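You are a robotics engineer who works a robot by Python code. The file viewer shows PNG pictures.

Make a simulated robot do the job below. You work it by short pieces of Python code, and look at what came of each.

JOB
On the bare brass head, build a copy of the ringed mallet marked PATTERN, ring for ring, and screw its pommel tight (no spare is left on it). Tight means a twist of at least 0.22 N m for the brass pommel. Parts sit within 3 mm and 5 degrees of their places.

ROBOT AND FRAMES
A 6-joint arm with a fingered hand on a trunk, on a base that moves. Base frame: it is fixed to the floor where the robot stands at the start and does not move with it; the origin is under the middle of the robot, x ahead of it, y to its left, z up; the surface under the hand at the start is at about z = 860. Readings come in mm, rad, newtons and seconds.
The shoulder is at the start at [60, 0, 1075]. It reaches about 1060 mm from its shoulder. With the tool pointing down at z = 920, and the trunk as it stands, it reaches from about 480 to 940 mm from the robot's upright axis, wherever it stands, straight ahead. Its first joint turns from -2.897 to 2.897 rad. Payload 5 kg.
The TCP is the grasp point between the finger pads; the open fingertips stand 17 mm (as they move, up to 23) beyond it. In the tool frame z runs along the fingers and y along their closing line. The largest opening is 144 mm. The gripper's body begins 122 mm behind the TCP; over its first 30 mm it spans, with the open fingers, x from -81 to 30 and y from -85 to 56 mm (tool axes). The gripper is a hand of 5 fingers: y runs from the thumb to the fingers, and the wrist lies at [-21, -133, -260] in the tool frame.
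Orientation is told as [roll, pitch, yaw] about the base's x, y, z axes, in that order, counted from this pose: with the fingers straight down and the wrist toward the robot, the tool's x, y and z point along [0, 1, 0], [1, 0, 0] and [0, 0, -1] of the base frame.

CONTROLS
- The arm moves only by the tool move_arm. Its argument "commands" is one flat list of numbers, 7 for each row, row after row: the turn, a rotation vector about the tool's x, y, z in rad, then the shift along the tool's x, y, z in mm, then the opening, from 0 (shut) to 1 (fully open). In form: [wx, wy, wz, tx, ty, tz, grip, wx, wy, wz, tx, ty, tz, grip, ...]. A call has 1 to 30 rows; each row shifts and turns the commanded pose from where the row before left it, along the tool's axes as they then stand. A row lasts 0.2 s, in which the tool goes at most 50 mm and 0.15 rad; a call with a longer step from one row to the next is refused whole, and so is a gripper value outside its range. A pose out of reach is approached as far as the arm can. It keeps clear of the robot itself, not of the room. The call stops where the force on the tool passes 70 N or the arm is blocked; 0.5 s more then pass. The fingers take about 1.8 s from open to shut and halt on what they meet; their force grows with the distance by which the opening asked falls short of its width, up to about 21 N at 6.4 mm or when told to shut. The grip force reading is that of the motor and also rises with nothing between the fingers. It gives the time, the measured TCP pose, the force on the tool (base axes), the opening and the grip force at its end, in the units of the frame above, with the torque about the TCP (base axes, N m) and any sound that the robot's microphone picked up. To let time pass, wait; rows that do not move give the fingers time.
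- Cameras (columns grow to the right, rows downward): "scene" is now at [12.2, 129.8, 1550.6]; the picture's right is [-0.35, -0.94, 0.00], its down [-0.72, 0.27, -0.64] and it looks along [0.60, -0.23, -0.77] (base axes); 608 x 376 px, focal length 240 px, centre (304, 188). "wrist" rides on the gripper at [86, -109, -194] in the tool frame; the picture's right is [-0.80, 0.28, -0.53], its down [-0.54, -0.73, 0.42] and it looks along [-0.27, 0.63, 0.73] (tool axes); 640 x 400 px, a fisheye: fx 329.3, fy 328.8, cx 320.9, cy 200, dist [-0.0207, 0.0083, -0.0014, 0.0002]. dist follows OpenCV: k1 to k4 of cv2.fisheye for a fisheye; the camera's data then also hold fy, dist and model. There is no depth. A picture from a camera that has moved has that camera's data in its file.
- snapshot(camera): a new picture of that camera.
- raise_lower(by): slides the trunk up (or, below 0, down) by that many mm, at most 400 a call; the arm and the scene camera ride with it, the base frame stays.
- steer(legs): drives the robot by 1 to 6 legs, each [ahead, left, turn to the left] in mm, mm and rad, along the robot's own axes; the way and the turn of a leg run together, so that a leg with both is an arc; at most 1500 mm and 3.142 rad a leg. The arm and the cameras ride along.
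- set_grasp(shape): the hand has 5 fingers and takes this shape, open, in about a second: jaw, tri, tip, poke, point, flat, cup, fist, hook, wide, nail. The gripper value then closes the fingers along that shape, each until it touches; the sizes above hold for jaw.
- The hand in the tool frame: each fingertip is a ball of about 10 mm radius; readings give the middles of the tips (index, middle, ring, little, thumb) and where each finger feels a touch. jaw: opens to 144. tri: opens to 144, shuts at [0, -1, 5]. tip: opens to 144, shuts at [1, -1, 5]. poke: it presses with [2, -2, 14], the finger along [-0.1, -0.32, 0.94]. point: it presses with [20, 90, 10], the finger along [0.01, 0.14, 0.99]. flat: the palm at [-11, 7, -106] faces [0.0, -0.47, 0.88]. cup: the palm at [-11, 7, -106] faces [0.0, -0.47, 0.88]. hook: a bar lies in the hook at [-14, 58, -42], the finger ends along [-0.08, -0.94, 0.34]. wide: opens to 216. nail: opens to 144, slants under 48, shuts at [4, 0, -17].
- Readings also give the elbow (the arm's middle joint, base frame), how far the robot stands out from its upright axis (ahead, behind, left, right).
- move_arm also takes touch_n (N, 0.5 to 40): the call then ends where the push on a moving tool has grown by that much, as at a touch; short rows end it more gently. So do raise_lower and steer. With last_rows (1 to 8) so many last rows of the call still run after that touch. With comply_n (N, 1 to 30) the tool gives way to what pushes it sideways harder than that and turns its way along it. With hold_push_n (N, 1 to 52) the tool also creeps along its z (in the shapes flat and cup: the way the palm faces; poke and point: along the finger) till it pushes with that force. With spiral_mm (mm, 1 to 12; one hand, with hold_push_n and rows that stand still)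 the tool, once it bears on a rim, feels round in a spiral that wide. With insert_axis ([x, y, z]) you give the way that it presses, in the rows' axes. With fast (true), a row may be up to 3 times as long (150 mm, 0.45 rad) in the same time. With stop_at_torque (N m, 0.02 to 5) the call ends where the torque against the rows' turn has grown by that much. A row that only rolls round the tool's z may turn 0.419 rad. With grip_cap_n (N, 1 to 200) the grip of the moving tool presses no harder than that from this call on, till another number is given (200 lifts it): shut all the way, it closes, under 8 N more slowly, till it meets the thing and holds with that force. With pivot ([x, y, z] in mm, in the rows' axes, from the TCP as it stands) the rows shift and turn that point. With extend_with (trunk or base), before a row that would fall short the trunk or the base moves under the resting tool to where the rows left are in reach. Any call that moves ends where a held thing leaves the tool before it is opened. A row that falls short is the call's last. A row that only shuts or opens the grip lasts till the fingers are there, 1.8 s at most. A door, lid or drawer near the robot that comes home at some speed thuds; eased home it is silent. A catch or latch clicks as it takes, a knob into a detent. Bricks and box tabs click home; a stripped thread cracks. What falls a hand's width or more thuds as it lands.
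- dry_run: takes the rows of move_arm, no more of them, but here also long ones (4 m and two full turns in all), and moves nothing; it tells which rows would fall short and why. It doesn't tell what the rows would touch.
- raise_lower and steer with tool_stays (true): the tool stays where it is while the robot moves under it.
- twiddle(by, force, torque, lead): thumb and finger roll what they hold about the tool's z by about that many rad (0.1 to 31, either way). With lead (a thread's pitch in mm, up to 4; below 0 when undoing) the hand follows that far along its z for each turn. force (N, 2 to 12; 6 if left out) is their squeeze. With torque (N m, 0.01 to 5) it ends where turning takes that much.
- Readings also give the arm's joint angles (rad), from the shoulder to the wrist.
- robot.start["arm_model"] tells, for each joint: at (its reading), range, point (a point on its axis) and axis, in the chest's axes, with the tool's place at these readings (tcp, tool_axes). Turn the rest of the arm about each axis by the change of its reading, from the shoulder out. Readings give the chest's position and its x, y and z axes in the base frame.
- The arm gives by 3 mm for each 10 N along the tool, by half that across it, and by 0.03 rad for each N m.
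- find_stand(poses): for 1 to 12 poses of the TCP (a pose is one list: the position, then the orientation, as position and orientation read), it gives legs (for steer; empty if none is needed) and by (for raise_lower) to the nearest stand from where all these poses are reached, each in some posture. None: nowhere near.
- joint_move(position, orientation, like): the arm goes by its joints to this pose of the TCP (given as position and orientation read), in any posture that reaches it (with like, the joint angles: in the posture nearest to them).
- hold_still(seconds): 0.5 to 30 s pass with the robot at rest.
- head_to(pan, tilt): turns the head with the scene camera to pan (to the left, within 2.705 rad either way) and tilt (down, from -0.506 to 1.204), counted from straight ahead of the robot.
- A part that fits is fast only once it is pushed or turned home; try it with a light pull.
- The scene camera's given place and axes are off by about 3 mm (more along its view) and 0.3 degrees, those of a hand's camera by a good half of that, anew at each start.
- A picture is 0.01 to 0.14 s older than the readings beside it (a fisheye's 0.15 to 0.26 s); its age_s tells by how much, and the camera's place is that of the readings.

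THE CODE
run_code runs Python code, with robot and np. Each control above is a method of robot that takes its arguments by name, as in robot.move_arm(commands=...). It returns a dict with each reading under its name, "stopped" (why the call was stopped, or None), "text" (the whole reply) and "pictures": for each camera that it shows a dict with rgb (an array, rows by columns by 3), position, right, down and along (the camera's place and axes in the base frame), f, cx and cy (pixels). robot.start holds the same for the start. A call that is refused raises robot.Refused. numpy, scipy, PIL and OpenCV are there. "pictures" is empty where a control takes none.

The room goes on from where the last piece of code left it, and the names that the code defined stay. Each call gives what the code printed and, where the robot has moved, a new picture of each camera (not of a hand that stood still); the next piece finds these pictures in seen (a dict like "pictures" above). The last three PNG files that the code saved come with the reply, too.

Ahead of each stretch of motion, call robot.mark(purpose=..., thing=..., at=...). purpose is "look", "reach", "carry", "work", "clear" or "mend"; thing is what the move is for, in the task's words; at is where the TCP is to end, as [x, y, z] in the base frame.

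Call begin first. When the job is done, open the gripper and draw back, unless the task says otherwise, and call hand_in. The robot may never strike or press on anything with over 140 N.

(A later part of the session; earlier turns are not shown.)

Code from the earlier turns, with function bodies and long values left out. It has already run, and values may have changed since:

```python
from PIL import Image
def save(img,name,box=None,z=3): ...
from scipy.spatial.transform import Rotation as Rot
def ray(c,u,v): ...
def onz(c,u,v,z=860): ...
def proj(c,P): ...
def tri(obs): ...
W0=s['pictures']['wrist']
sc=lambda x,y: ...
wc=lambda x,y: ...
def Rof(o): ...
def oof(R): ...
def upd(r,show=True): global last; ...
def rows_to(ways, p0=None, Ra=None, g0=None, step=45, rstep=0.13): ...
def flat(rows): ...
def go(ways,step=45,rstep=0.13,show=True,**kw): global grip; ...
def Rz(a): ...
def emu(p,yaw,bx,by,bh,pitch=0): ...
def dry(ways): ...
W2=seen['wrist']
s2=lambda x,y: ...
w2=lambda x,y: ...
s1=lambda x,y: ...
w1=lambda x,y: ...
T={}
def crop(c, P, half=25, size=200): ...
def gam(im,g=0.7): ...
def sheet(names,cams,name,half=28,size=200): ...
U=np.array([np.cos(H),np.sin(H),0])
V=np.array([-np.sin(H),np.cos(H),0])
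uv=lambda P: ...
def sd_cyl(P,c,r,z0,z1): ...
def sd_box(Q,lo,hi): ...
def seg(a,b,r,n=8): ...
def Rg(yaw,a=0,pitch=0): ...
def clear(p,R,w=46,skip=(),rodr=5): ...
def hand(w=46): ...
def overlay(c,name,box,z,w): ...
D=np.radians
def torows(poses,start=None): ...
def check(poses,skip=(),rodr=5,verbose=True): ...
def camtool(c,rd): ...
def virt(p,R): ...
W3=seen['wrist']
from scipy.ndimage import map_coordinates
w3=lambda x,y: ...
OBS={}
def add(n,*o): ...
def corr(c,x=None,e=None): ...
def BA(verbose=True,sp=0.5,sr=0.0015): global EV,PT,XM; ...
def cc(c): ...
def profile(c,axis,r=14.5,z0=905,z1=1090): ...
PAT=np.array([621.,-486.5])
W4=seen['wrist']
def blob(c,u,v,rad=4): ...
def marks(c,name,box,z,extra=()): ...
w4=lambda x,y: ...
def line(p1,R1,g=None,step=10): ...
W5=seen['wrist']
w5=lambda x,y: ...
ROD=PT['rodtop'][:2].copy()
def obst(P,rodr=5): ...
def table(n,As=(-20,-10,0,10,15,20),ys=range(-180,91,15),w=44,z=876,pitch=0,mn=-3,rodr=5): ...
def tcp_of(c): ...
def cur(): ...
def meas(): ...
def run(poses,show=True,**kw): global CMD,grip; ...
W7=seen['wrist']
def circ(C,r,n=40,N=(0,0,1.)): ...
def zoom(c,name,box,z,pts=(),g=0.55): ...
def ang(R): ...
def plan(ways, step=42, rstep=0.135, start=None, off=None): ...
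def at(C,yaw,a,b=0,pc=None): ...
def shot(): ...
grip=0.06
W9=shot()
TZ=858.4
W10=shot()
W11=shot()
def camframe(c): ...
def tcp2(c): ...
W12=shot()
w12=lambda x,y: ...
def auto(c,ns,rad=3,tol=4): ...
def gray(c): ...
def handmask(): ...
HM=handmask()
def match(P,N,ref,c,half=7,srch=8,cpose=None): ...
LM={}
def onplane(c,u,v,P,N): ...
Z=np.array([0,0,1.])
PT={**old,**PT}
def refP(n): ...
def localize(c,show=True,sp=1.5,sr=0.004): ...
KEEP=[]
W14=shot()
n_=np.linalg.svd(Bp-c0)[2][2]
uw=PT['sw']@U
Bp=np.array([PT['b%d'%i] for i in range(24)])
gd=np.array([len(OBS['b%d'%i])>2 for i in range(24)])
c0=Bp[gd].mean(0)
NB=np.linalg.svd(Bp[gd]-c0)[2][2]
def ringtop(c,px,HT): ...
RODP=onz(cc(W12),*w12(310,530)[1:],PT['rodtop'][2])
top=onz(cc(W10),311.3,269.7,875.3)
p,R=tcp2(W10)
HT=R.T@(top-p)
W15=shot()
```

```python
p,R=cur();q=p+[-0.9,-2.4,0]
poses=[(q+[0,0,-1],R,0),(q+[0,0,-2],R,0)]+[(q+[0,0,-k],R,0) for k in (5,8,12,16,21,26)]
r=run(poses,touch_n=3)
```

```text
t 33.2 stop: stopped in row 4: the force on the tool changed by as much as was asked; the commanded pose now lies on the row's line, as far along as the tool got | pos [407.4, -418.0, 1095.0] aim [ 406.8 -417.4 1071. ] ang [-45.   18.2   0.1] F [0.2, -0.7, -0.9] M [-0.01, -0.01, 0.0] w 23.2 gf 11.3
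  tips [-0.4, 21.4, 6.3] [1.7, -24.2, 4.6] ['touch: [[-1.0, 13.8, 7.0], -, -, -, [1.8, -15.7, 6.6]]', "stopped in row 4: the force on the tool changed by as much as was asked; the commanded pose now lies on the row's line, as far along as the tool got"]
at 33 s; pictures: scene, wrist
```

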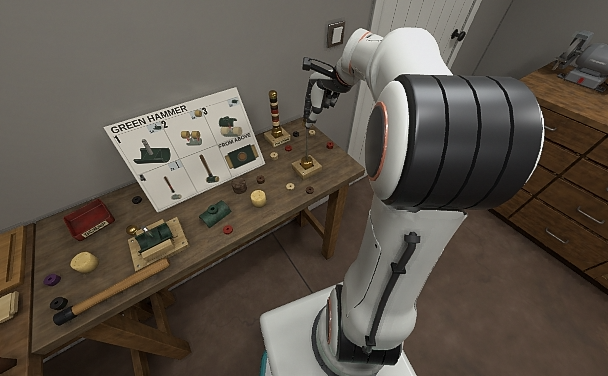

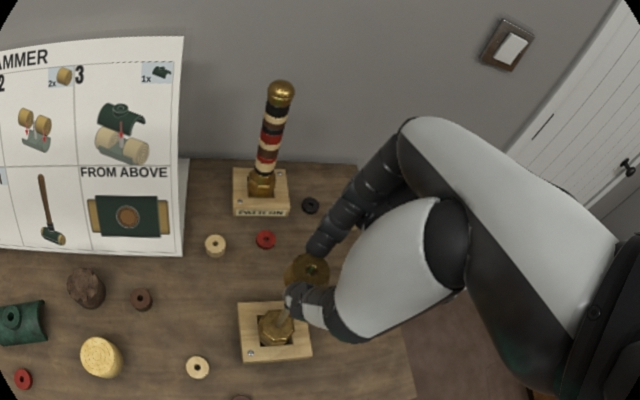

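```python
W16=shot();localize(W16)
t_=ringtop(W16,(245+603/9-.5,235+316/9-.5),HT);print(t_,RODP,cur()[0],tcp_of(W16)[0])
zoom(W16,'a.png',(275,240,345,310),14,np.vstack([circ(t_,14.3),circ(t_,4.4,16),circ(t_-[0,0,16],18),[RODP]]))
zoom(W12,'b.png',(250,255,300,305),18,np.vstack([circ(RODP,3.6,16),circ(RODP-[0,0,13],4,16),circ(RODP-[0,0,40],4,16)]),g=0.8)
```

```text
loc n 41 e [ 1.6  0.8 -1.2] [-0.05, 0.17, 0.06] med px 0.052489057546523554 sd [0.4 0.2 0.3] tcp [ 408.5 -418.1 1093.6] [-44.92, 18.18, 0.28]
[ 408.6 -417.2 1090.6] [ 408.4 -417.6 1073.8] [ 406.8 -417.4 1095. ] [ 407.4 -418.8 1094.8]
at 33 s; pictures: a.png, b.png
```

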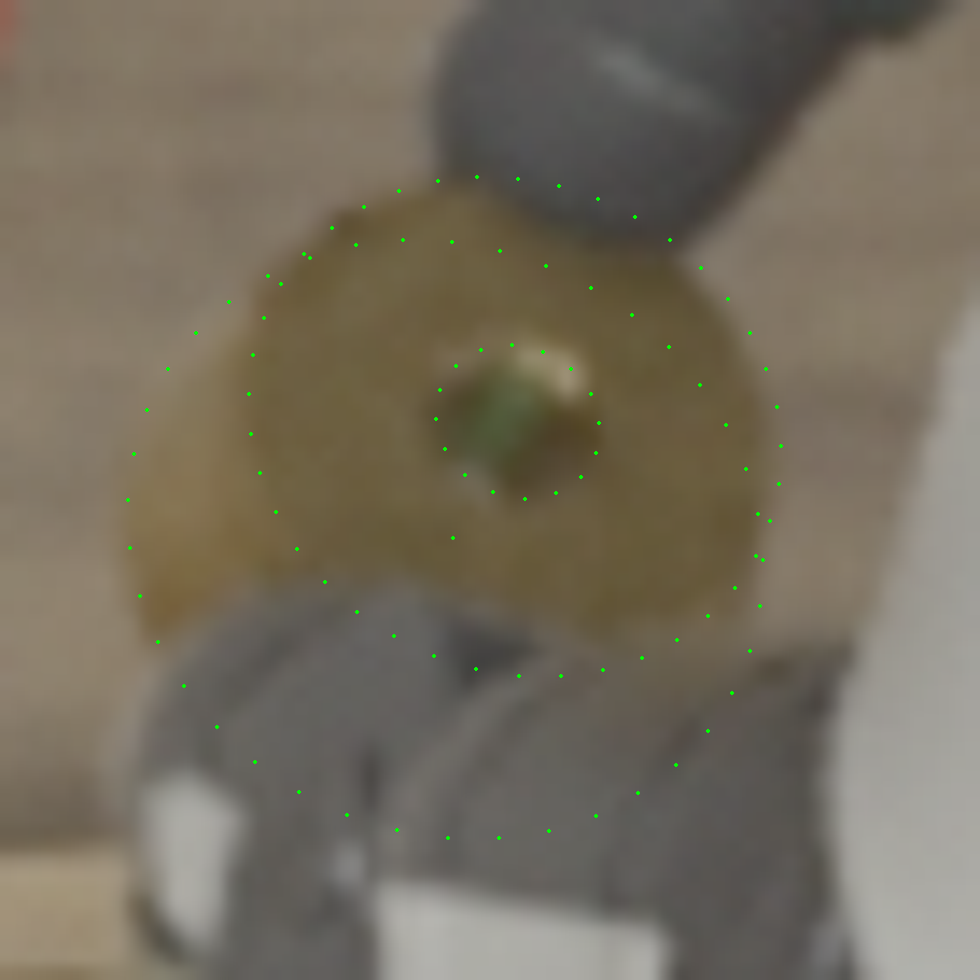

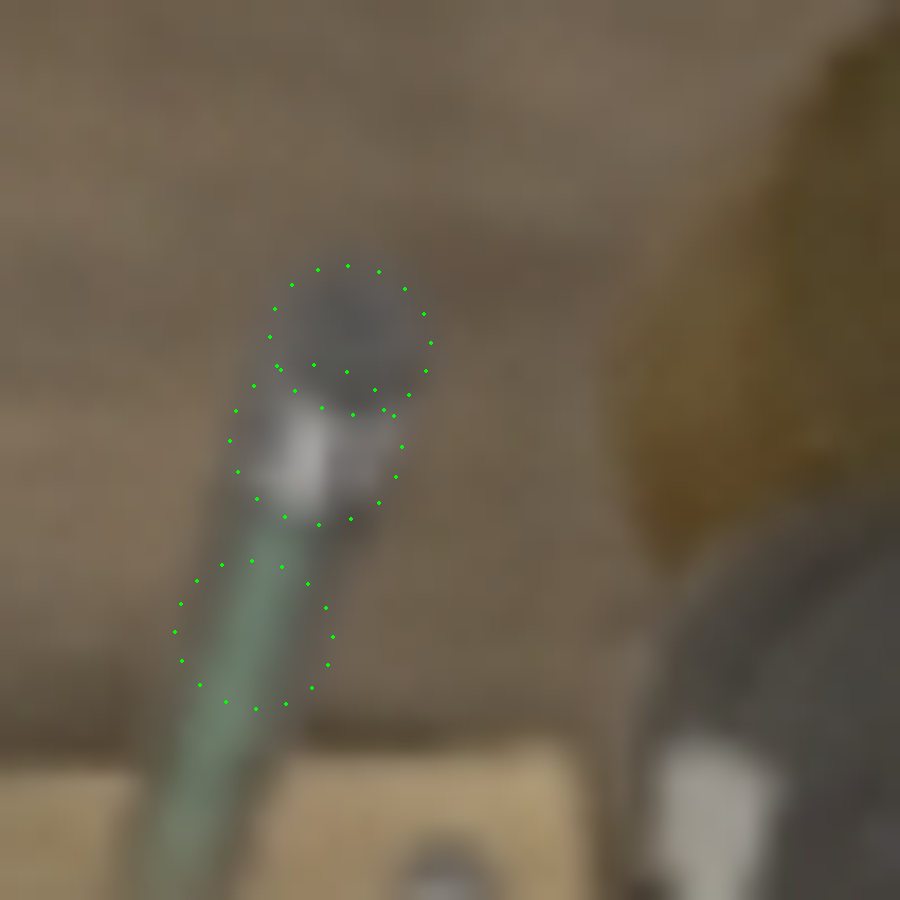

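```python
p,R=cur();q=p+[-0.6,-0.8,0]
poses=[(q+[0,0,0.3],R,0)]+[(q+[0,0,-k],R,0) for k in (1,3,5,8,12,16,21)]
r=run(poses,touch_n=4.5)
```

```text
t 35.5 stop: stopped in row 8: the force on the tool changed by as much as was asked; the commanded pose now lies on the row's line, as far along as the tool got | pos [406.7, -418.3, 1082.7] aim [ 406.2 -418.2 1074. ] ang [-45.   18.2   0.1] F [0.5, -0.5, 0.4] M [-0.03, -0.01, -0.04] w 23.4 gf 12.2
  tips [-0.4, 21.4, 6.3] [1.7, -24.2, 4.6] ['touch: [[-0.9, 13.5, 7.4], -, -, -, [0.9, -14.6, 5.2]]', "stopped in row 8: the force on the tool changed by as much as was asked; the commanded pose now lies on the row's line, as far along as the tool got"]
at 35 s; pictures: scene, wrist
```

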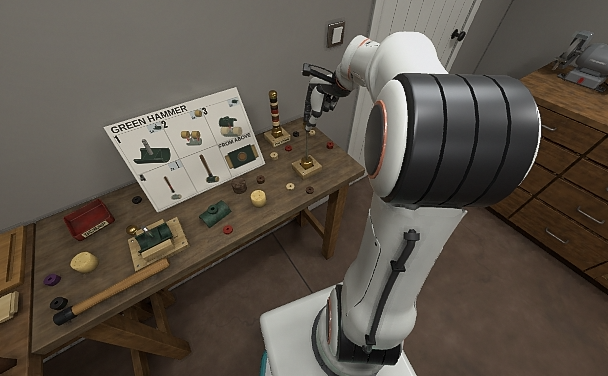

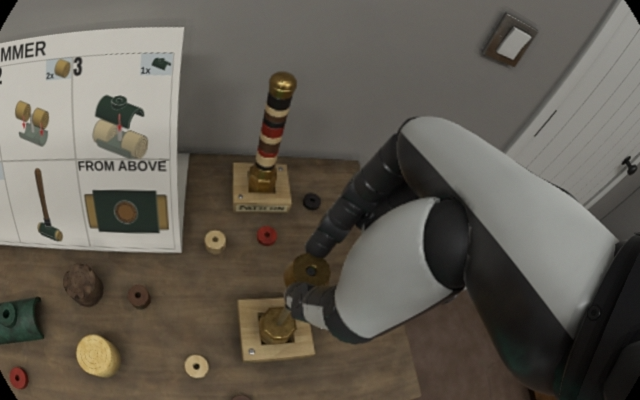

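```python
W17=shot();localize(W17)
t_=ringtop(W17,(245+603/9-.5,235+316/9-.5),HT);print(t_,RODP,cur()[0],tcp_of(W17)[0])
zoom(W17,'a.png',(275,240,345,310),14,np.vstack([circ(t_,14.3),circ(t_,4.4,16),circ(t_-[0,0,16],18),[RODP]]))
print(W7['position'])
Image.fromarray(np.hstack([gam(crop(cc(c),RODP-[0,0,12],(12,20),480)) for c in (W7,W9,W11)])).save('b.png')
```

```text
loc n 41 e [ 1.9  1.3 -0.5] [-0.06, 0.24, 0.11] med px 0.04649229784094189 sd [0.4 0.2 0.3] tcp [ 408.1 -418.  1081.5] [-44.94, 18.18, 0.26]
[ 408.2 -417.1 1078.5] [ 408.4 -417.6 1073.8] [ 406.2 -418.2 1082.7] [ 407.  -419.2 1082.2]
[ 610.1 -226.2 1128.5]
at 35 s; pictures: a.png, b.png
```

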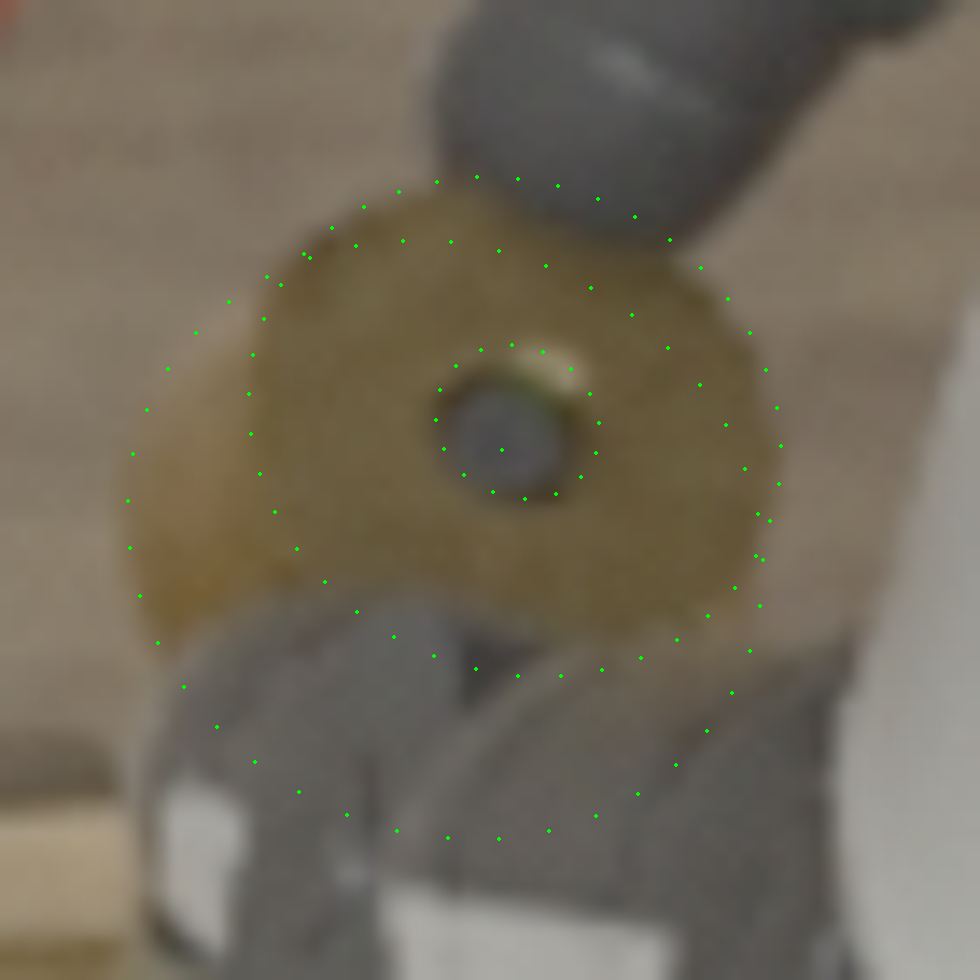

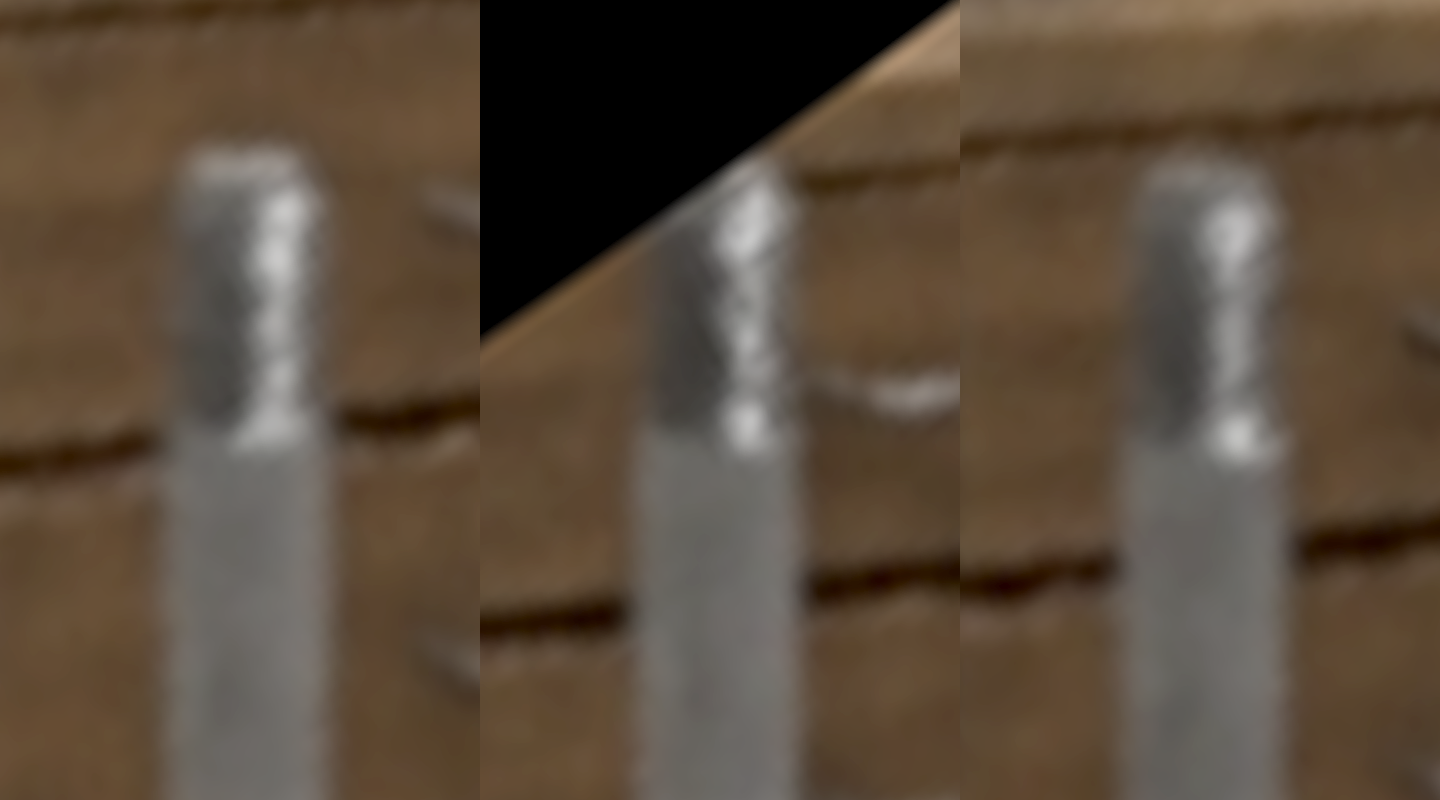

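```python
p,R=cur();q=p+[0.3,-0.8,0]
poses=[(q+[0,0,0.2],R,0)]+[(q+[0,0,-k],R,0) for k in (1,2.5,5,9,14,20)]
r=run(poses,touch_n=6)
```

```text
t 37.4 stop: None | pos [407.4, -419.1, 1061.1] aim [ 406.5 -419.  1062.7] ang [-45.   18.2   0.2] F [0.5, 0.0, -1.7] M [-0.06, 0.01, 0.01] w 23.3 gf 11.6
  tips [-0.4, 21.4, 6.3] [1.7, -24.2, 4.6] ['touch: [[-1.2, 14.4, 6.9], -, -, -, [0.8, -14.8, 6.0]]']
at 37 s; pictures: scene, wrist
```

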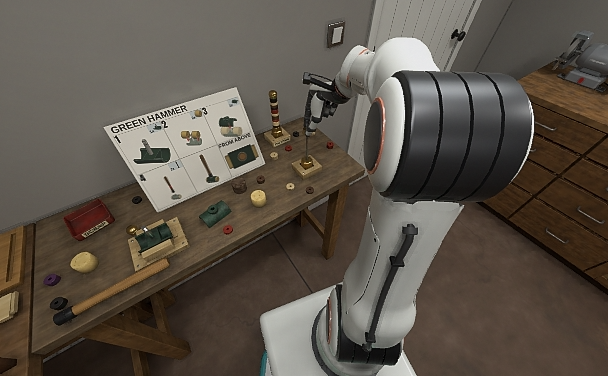

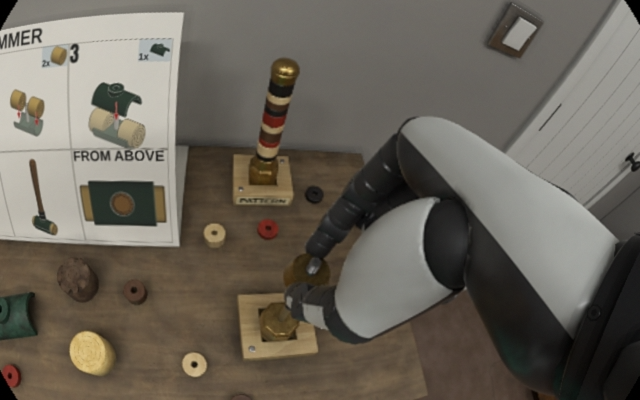

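```python
W18=shot();localize(W18);print(ringtop(W18,(311.5,270),HT))
p,R=cur()
poses=line(p+[0,0,-131],R,0,step=10);check(poses,skip=('head',))
r=run(poses,touch_n=5)
W19=shot();localize(W19);print(ringtop(W19,(311.5,270),HT))
```

```text
loc n 39 e [ 0.9 -0.5  0.8] [-0.03, 0.38, 0.09] med px 0.04900835675903181 sd [0.4 0.2 0.4] tcp [ 407.8 -419.1 1062.5] [-44.94, 18.24, 0.41]
[ 407.6 -418.  1059.5]
14 rows -6rod -6rod -6rod -6rod -6rod -6rod -6rod -6rod -6rod -6rod -6rod -6rod -6rod -6rod
every row is in reach
t 43.3 stop: stopped in row 14: the force on the tool changed by as much as was asked; the commanded pose now lies on the row's line, as far along as the tool got | pos [407.0, -419.3, 935.9] aim [ 406.5 -419.   931.7] ang [-45.   18.2   0.1] F [0.3, 0.2, 0.8] M [-0.01, 0.0, 0.03] w 23.3 gf 11.9
  tips [-0.4, 21.4, 6.3] [1.7, -24.2, 4.6] ['touch: [[-1.5, 13.4, 6.9], -, -, -, [0.8, -15.5, 5.8]]', "stopped in row 14: the force on the tool changed by as much as was asked; the commanded pose now lies on the row's line, as far along as the tool got"]
loc n 21 e [-0.4  0.7 -0.4] [-0.12, -0.01, 0.12] med px 0.08855401281135311 sd [0.5 0.3 0.5] tcp [ 407.6 -418.9  934.9] [-44.91, 18.32, 0.02]
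[ 407.4 -417.9  931.9]
at 43 s; pictures: scene, wrist
```

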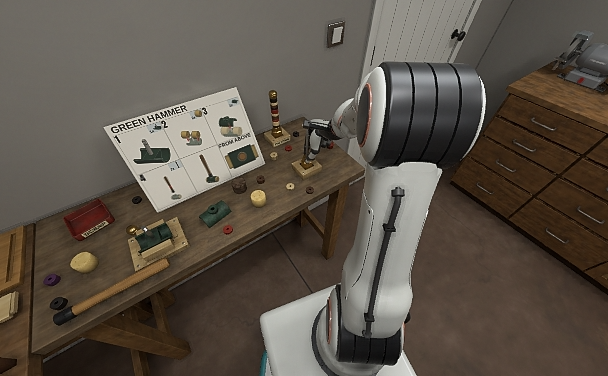

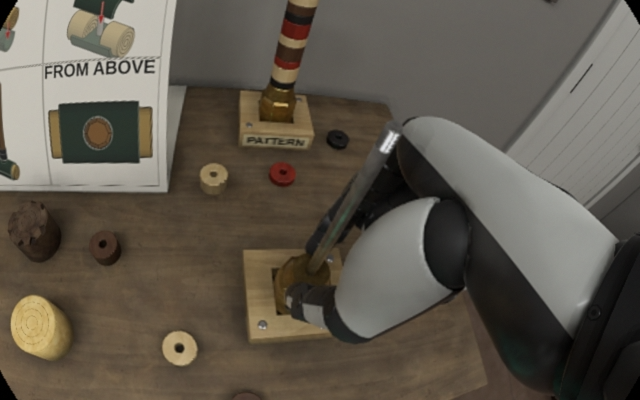

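```python
def samp(c,P):
    q=proj(cc(c),P);im=c.setdefault('_s',np.sqrt(c['rgb'].astype(float)))
    return np.stack([map_coordinates(im[...,k],[q[:,1],q[:,0]],order=1,mode='nearest') for k in range(3)],1)
def edge(c,C,r,N=Z,n=48,d=0.7,arc=None):
    a=samp(c,circ(C,r-d,n,N));b=samp(c,circ(C,r+d,n,N));e=np.linalg.norm(a-b,axis=1)
    if arc is not None: e=e[arc(circ(C,r,n,N))]
    return np.sqrt(e+0.05).mean()
from scipy.optimize import minimize
def fitring(c,C0,r=15,rh=4.4,span=4,N=Z,wh=1.0,free=False,arc=None):
    C0=np.array(C0,float);sc_=lambda x,r=r,rh=rh:-(edge(c,C0+[x[0],x[1],0],r,N,arc=arc)+wh*edge(c,C0+[x[0],x[1],0],rh,N,24))
    G=[(x,y) for x in np.arange(-span,span+.1,1.) for y in np.arange(-span,span+.1,1.)];x=np.array(min(G,key=sc_))
    if free:
        so=minimize(lambda v:sc_(v[:2],v[2],v[3]),np.r_[x,r,rh],method='Nelder-Mead',options=dict(initial_simplex=np.r_[x,r,rh]+np.vstack([np.zeros(4),np.eye(4)*.5]),xatol=.02,fatol=1e-4));return C0+[*so.x[:2],0],so.x[2:],-so.fun
    so=minimize(sc_,x,method='Nelder-Mead',options=dict(initial_simplex=x+np.vstack([np.zeros(2),np.eye(2)*.5]),xatol=.02,fatol=1e-4));return C0+[*so.x,0],-so.fun
for c in (W4,W5): localize(c,show=False)
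for n,h in (('creamt1',9),('redt',9),('blkt',9),('creamT',18),('brownT',18),('redB',9),('creamt2',9),('redT',18)):
    for nm,c in (('W19',W19),('W18',W18),('W5',W5),('W3',W3)):
        C0=np.array([*PT[n][:2],TZ+h]);q=proj(cc(c),C0)[0]
        if 15<q[0]<625 and 15<q[1]<385 and not HM[int(q[1]),int(q[0])]: print(n,nm,*fitring(c,C0,free=True,span=2)[:2],end=' | ')
    print()
def side(n,c,h): return gam(crop(cc(c),[*PT[n][:2],TZ+h/2],22,300))
Image.fromarray(np.vstack([np.hstack([side('redt',c,9) for c in (W19,W18,W0,W9)]),np.hstack([side('redB',c,9) for c in (W19,W18,W0,W12)]),np.hstack([side('creamt1',W19,9),side('blkt',W19,9),side('creamT',W19,18),side('brownT',W19,18)])])).save('a.png')
Image.fromarray(np.hstack([gam(crop(cc(c),[*PAT,985],(30,90),400)) for c in (W19,W9,W18)])).save('b.png')
```

```text
creamt1 W19 [ 399.9 -305.5  867.4] [15.   3.9] | creamt1 W18 [ 399.7 -305.1  867.4] [15.1  3.3] | creamt1 W3 [ 399.7 -305.   867.4] [15.1  3. ] | 
redt W19 [ 544.5 -467.4  867.4] [14.9  3.6] | redt W18 [ 544.6 -467.5  867.4] [14.8  3.8] | redt W5 [ 544.2 -467.8  867.4] [14.7  3.9] | redt W3 [ 544.  -467.8  867.4] [14.7  3. ] | 
blkt W19 [ 580.  -563.6  867.4] [15.   3.3] | blkt W5 [ 579.4 -564.6  867.4] [14.8  3.8] | blkt W3 [ 579.6 -564.1  867.4] [14.9  2.6] | 
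creamT W19 [ 556.3 -389.9  876.4] [15.1  3.5] | creamT W18 [ 556.5 -389.9  876.4] [15.   3.5] | creamT W5 [ 557.3 -390.7  876.4] [14.8  4. ] | creamT W3 [ 556.9 -390.1  876.4] [15.1  3.5] | 
brownT W19 [ 509.8 -262.3  876.4] [14.8  3.7] | brownT W18 [ 510.2 -262.1  876.4] [15.3  4.1] | brownT W3 [ 510.1 -261.5  876.4] [14.3  3.2] | 

creamt2 W5 [ 527.8 -617.6  867.4] [15.1  3.8] | creamt2 W3 [ 528.5 -617.3  867.4] [15.2  2.6] | 
redT W5 [ 411.3 -586.8  876.4] [15.1  3.4] | redT W3 [ 411.2 -587.6  876.4] [14.7  2.1] |
at 43 s; pictures: a.png, b.png
```

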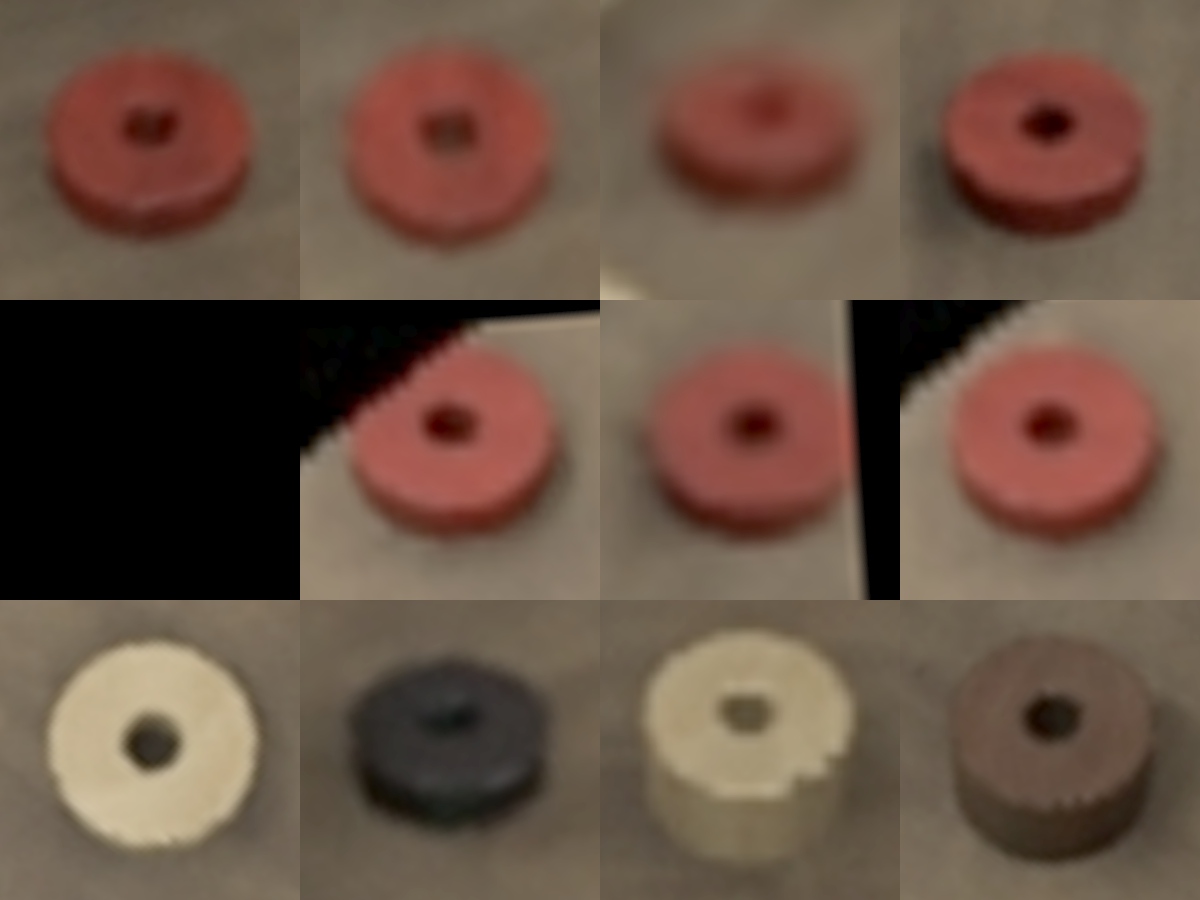

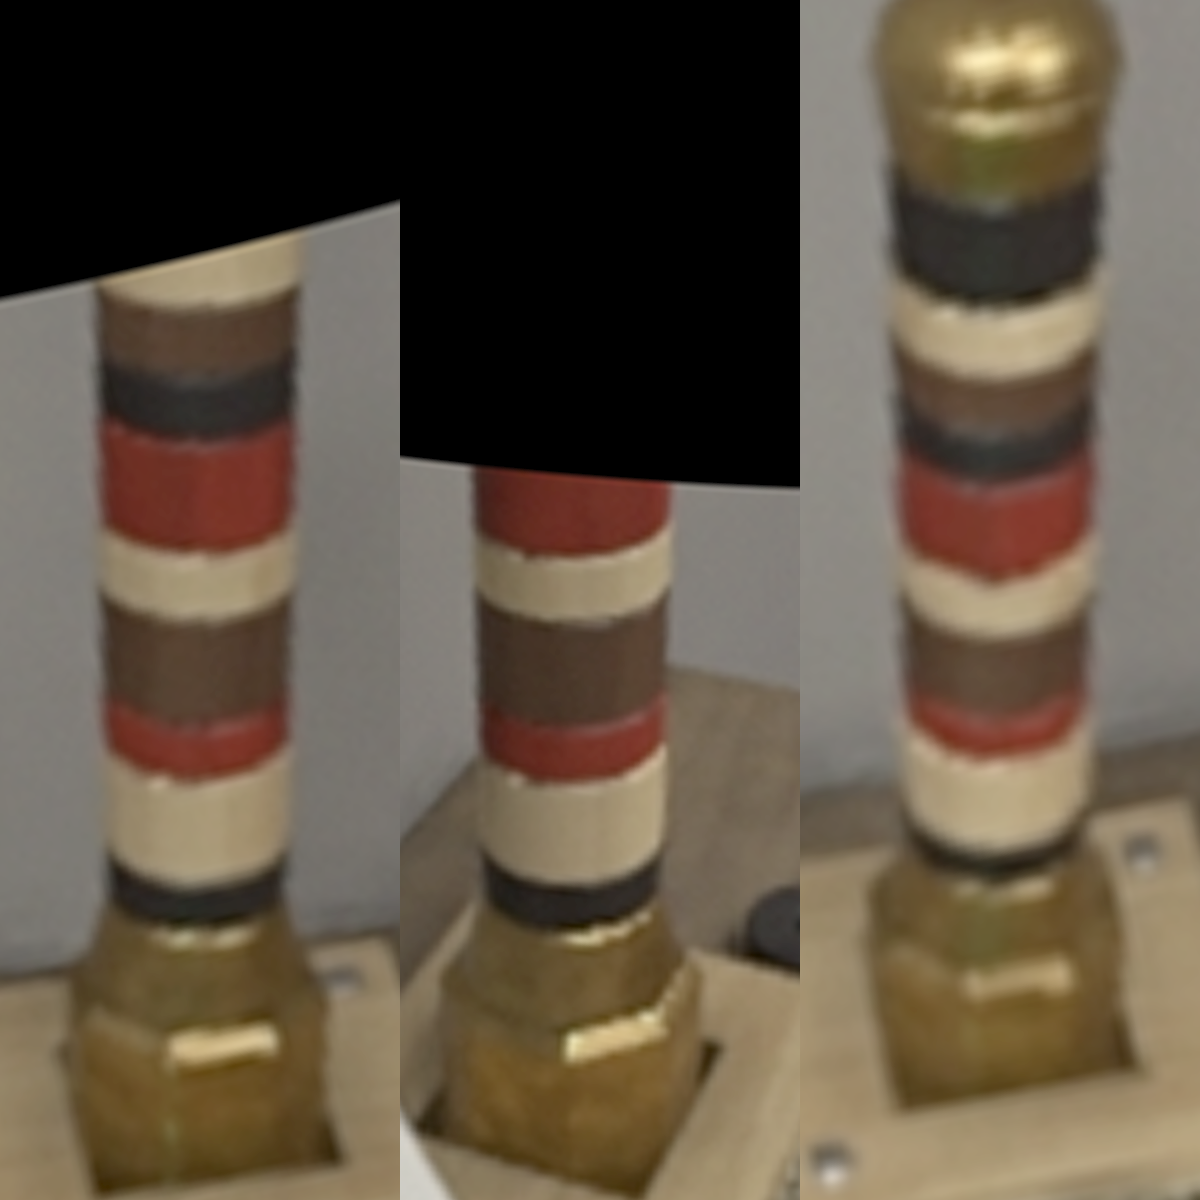

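```python
_ob2=obst
tb=np.arctan2(150,257)
STACK=931.
def obst(P,rodr=5):
    o=_ob2(P,rodr);Q=np.stack([P@U,P@V,P[:,2]],1)
    dpl=-((Q[:,0]-633)*np.cos(tb)-(Q[:,2]-859)*np.sin(tb))
    d=np.stack([dpl,np.abs(Q[:,1]-64)-212,Q[:,2]-1124],1);o['board']=np.minimum(d.max(1),0)+np.linalg.norm(np.maximum(d,0),axis=1)
    o['stack']=sd_cyl(P,ROD,15,900,STACK);return o
ROD=np.array([408.,-417.8]);PAT=np.array([622.,-486.])
def check(poses,skip=(),rodr=4,wmin=30):
    p,R=cur();out=[]
    for q,Q,g in poses:
        c=min(clear(p+(q-p)*t,R@Rot.from_rotvec(Rot.from_matrix(R.T@Q).as_rotvec()*t).as_matrix(),max(wmin,g*144),skip,rodr) for t in(.33,.66,1));out.append(c);p,R=q,Q
    txt=robot.dry_run(commands=flat(torows(poses)[:30]))['text'].split('\n')[0]
    print(len(poses),'rows',' '.join('%d%s'%(c[0],c[1][:4]) for c in out),'|',txt)
    return txt.startswith('every') and min(c[0] for c in out)>=0
def still(P,n=2): return P+[P[-1]]*n
def touchz(a): return TZ+16.2*np.cos(D(a))+8.5*abs(np.sin(D(a)))
PC=np.array([0.3,-0.8,5.5])
for n in ('creamt1','redt','blkt','creamT','brownT','redB','creamt2','redT','brownt'): T[n]=PT[n].copy()
T['blkt'][:2]=[579.7,-564]
table('blkt',As=(5,),ys=range(-50,11,10),w=45,z=875)
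p,R=cur();g=at([*T['blkt'][:2],869],-22,5)
rel=[(p,R,0.33)]
grip0=grip;grip=0.33
P=plan([(p[0]-24,p[1]-28,945,-45,18,0,0.33),(450,-525,955,-35,13,0,0.32),(g[0]-12,g[1]-4,925,-23,6,0,0.32),(g[0],g[1],900,-22,5,0,0.32)],step=40)
grip=grip0
ok=check(rel+P,skip=('stack','head'))
if ok:
    robot.mark(purpose='clear',thing='brass ferrule ring',at=(p+[-24,-28,9]).tolist());r=run(rel)
    robot.mark(purpose='reach',thing='thin black ring',at=[g[0],g[1],875]);r=run(still(P,1))
    W=shot();localize(W);C,sc_=fitring(W,[*T['blkt'][:2],TZ+9],rh=4.1);print(C,sc_,'off',cur()[0]-tcp2(W)[0])
    zoom(W,'a.png',(255,225,355,325),9,np.vstack([circ(C,15),circ(C,4.2,16)]))
```

```text
blkt 5 -50:13pblo -40:21pblo -30:28pblo -20:32wall -10:24pblo 0:15pblo 10:7pblo
10 rows 13rod 22rod 32rod 39rod 46rod 61rod 67pblo 55_blk 37wall 24_blk | every row is in reach
t 45.0 stop: None | pos [407.0, -419.2, 935.9] aim [ 406.5 -419.   935.9] ang [-45.   18.2   0.1] F [-0.4, 0.6, 0.0] M [0.01, 0.02, 0.03] w 45.8 gf 0.1
  tips [1.0, 34.3, 6.3] [-0.6, -34.4, 4.8] ['mean force: [0.23, 0.03, 0.15]']
t 47.4 stop: None | pos [580.8, -563.9, 897.1] aim [ 580.2 -565.   900. ] ang [-22.1   5.2   0.1] F [-0.7, 0.3, -0.1] M [-0.04, 0.03, 0.0] w 45.8 gf 0.0
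  tips [1.0, 34.3, 6.3] [0.7, -35.3, 4.8] []
few landmarks 1
[ 580.3 -565.4  867.4] 2.7791926069543162 off [-0.5 -0.2  3.8]
at 47 s; pictures: scene, wrist, a.png
```

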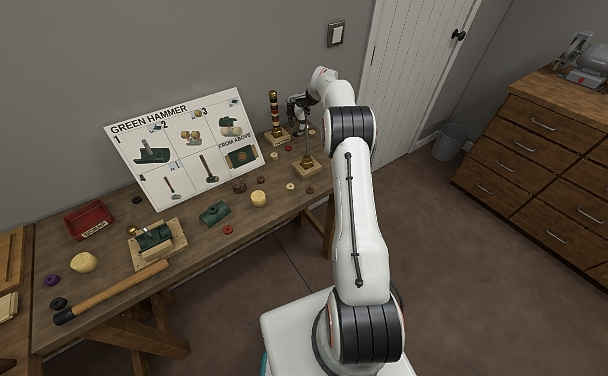

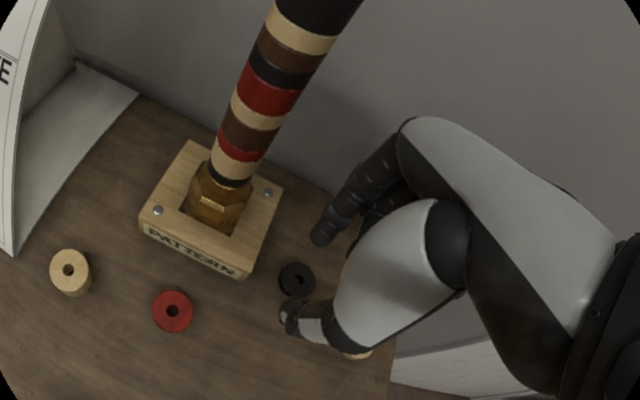

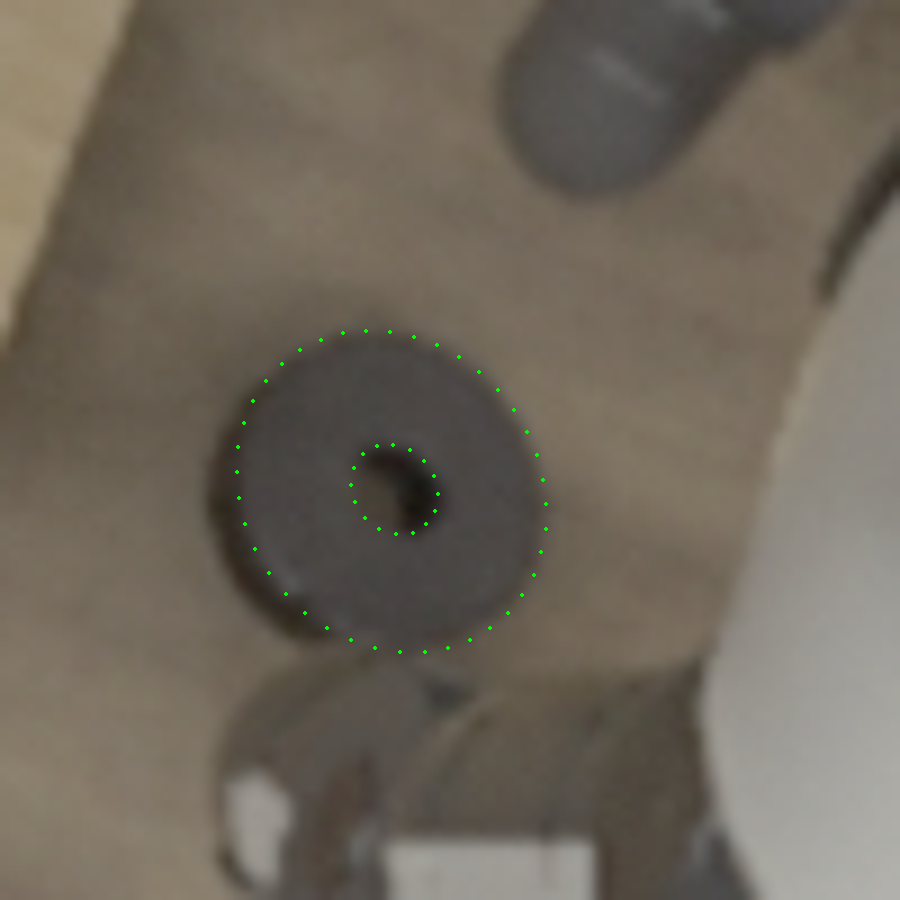

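```python
def descend(C,W,yaw,a,extra=3.5):
    off=cur()[0]-tcp2(W)[0];R=Rg(D(yaw),D(a))
    g=at([C[0],C[1],869],yaw,a);g[2]=touchz(a)-extra
    p=cur()[0];q=g+off;n=max(3,int(np.ceil((p[2]-q[2])/6)))
    return [(np.r_[p[:2]+(q-p)[:2]*min(1,(i+1)/2),p[2]+(q[2]-p[2])*(i+1)/n],R,grip) for i in range(n)]
r=run(descend(C,W,-22,5),touch_n=3)
p,R=cur()
r=run([(p+[0,0,-0.6],R,0.0)],grip_cap_n=8)
WG=shot();EV[id(WG)]=np.zeros(6);KEEP.append(WG)
CG,sc_=fitring(WG,C,rh=4.1);p,R=tcp2(WG);HT=R.T@(CG-p);print(CG,p,HT)
zoom(WG,'a.png',(255,225,355,325),9,np.vstack([circ(CG,15),circ(CG,4.2,16)]))
```

```text
t 49.2 stop: stopped in row 5: the force on the tool changed by as much as was asked; the commanded pose now lies on the row's line, as far along as the tool got | pos [581.6, -566.2, 877.4] aim [ 580.3 -566.7  875.6] ang [-22.1   5.2   0. ] F [-0.2, 0.3, 0.9] M [0.02, -0.01, 0.01] w 45.1 gf 0.0
  tips [0.1, 32.4, 6.3] [-0.2, -34.7, 4.8] ['touch: [[5.0, 36.7, 18.3], -, -, -, [-7.8, -35.9, 16.6]]', "stopped in row 5: the force on the tool changed by as much as was asked; the commanded pose now lies on the row's line, as far along as the tool got"]
t 49.9 stop: None | pos [581.6, -565.9, 877.7] aim [ 580.3 -566.7  876.8] ang [-22.2   5.2  -0.2] F [1.0, -0.3, 2.4] M [-0.06, -0.05, 0.01] w 27.2 gf 0.0
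  tips [0.2, 24.7, 6.3] [0.2, -26.5, 5.3] ['touch: [[4.0, 27.9, 17.4], -, -, -, -]']
[ 580.4 -565.2  867.4] [ 581.4 -567.5  876.5] [ 0.9 -1.9  9.2]
at 50 s; pictures: scene, wrist, a.png
```

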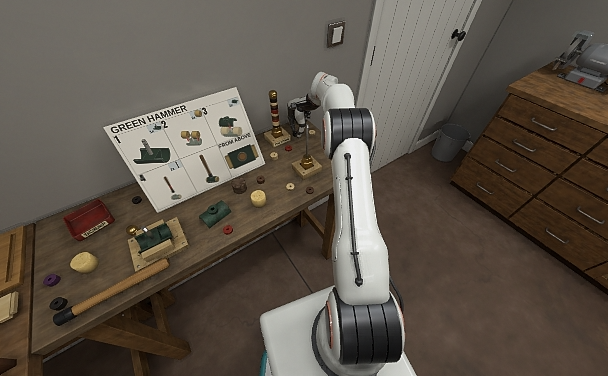

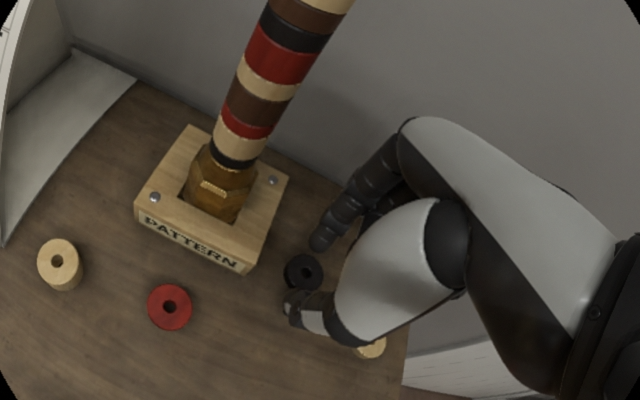

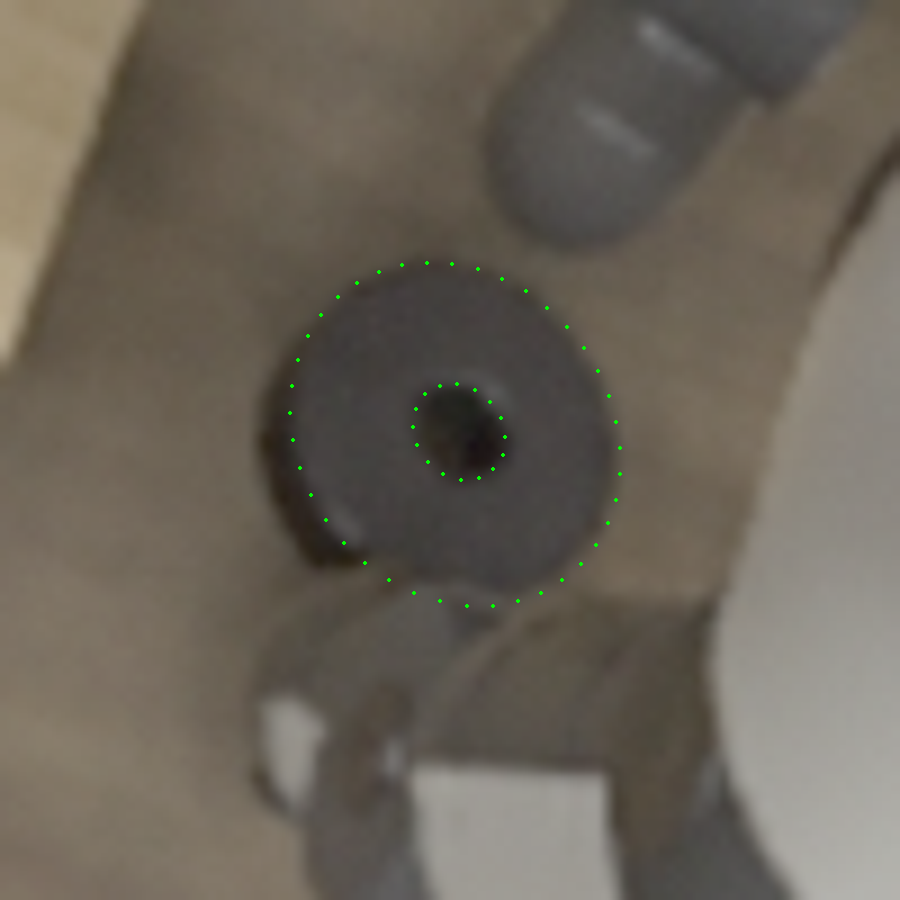

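```python
p,R=cur()
r=run([(p,R,0.0)],grip_cap_n=8)
WG=shot();EV[id(WG)]=np.zeros(6);KEEP.append(WG)
CG,sc_=fitring(WG,C,rh=4.1);p,R=tcp2(WG);HT=R.T@(CG-p);print(CG,p,HT)
zoom(WG,'a.png',(255,225,355,325),9,np.vstack([circ(CG,15),circ(CG,4.2,16)]))
```

```text
t 50.7 stop: None | pos [581.2, -566.7, 876.8] aim [ 580.3 -566.7  876.8] ang [-22.1   5.2  -0.2] F [-0.3, 0.3, 2.2] M [0.0, 0.03, -0.02] w 22.1 gf 7.7
  tips [-0.2, 19.5, 6.3] [-0.8, -22.8, 3.2] ['mean force: [0.93, -0.75, 2.71]', 'touch: [[1.4, 14.0, 8.3], -, -, -, [-1.2, -15.2, 7.0]]']
[ 580.8 -565.2  867.4] [ 581.  -566.5  877.4] [ 0.2 -0.7 10.1]
at 51 s; pictures: scene, wrist, a.png
```

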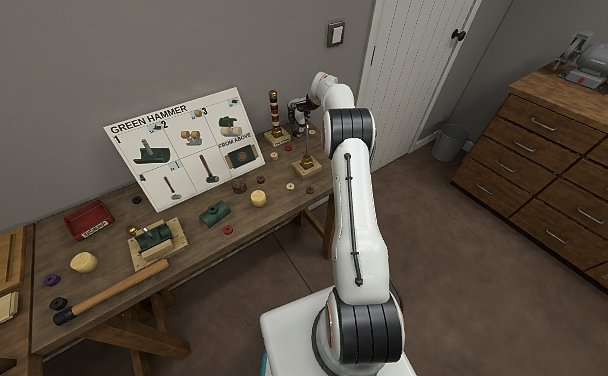

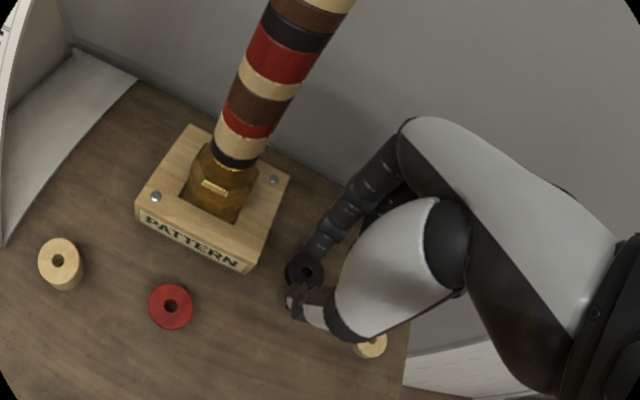

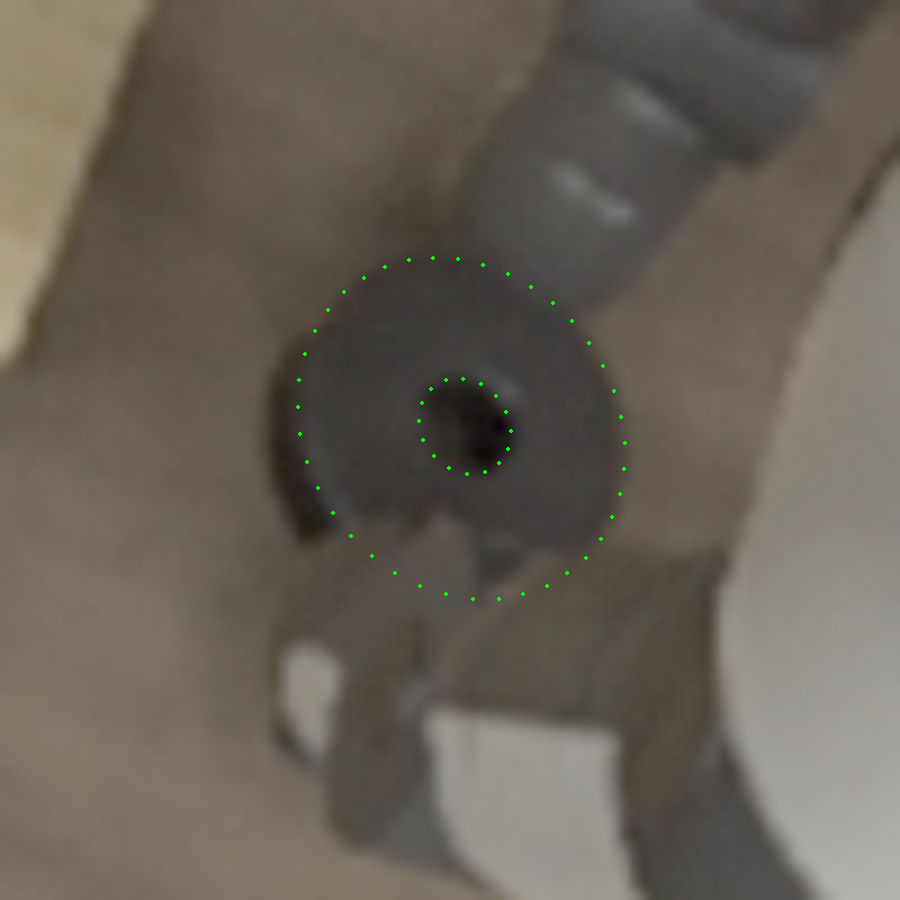

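```python
robot.mark(purpose='carry',thing='thin black ring',at=[408,-418,985])
p,R=cur()
r=run(line(p+[0,0,32],R,0.0,step=8))
W=shot();p,R=tcp2(W);Cn=p+R@HT
zoom(W,'a.png',(255,225,355,325),9,np.vstack([circ(Cn,15),circ(Cn,4.2,16),circ(Cn-[0,0,9],15)]))
```

```text
t 52.0 stop: None | pos [581.5, -567.1, 908.8] aim [ 580.3 -566.7  908.8] ang [-22.1   5.2  -0.2] F [0.1, -1.0, -0.3] M [0.0, 0.0, -0.02] w 15.0 gf 4.0
  tips [1.4, 13.7, 5.1] [-0.4, -17.9, 3.5] ['touch: [[0.9, 5.8, 7.6], -, -, -, [-6.2, -20.2, 16.5]]']
at 52 s; pictures: scene, wrist, a.png
```

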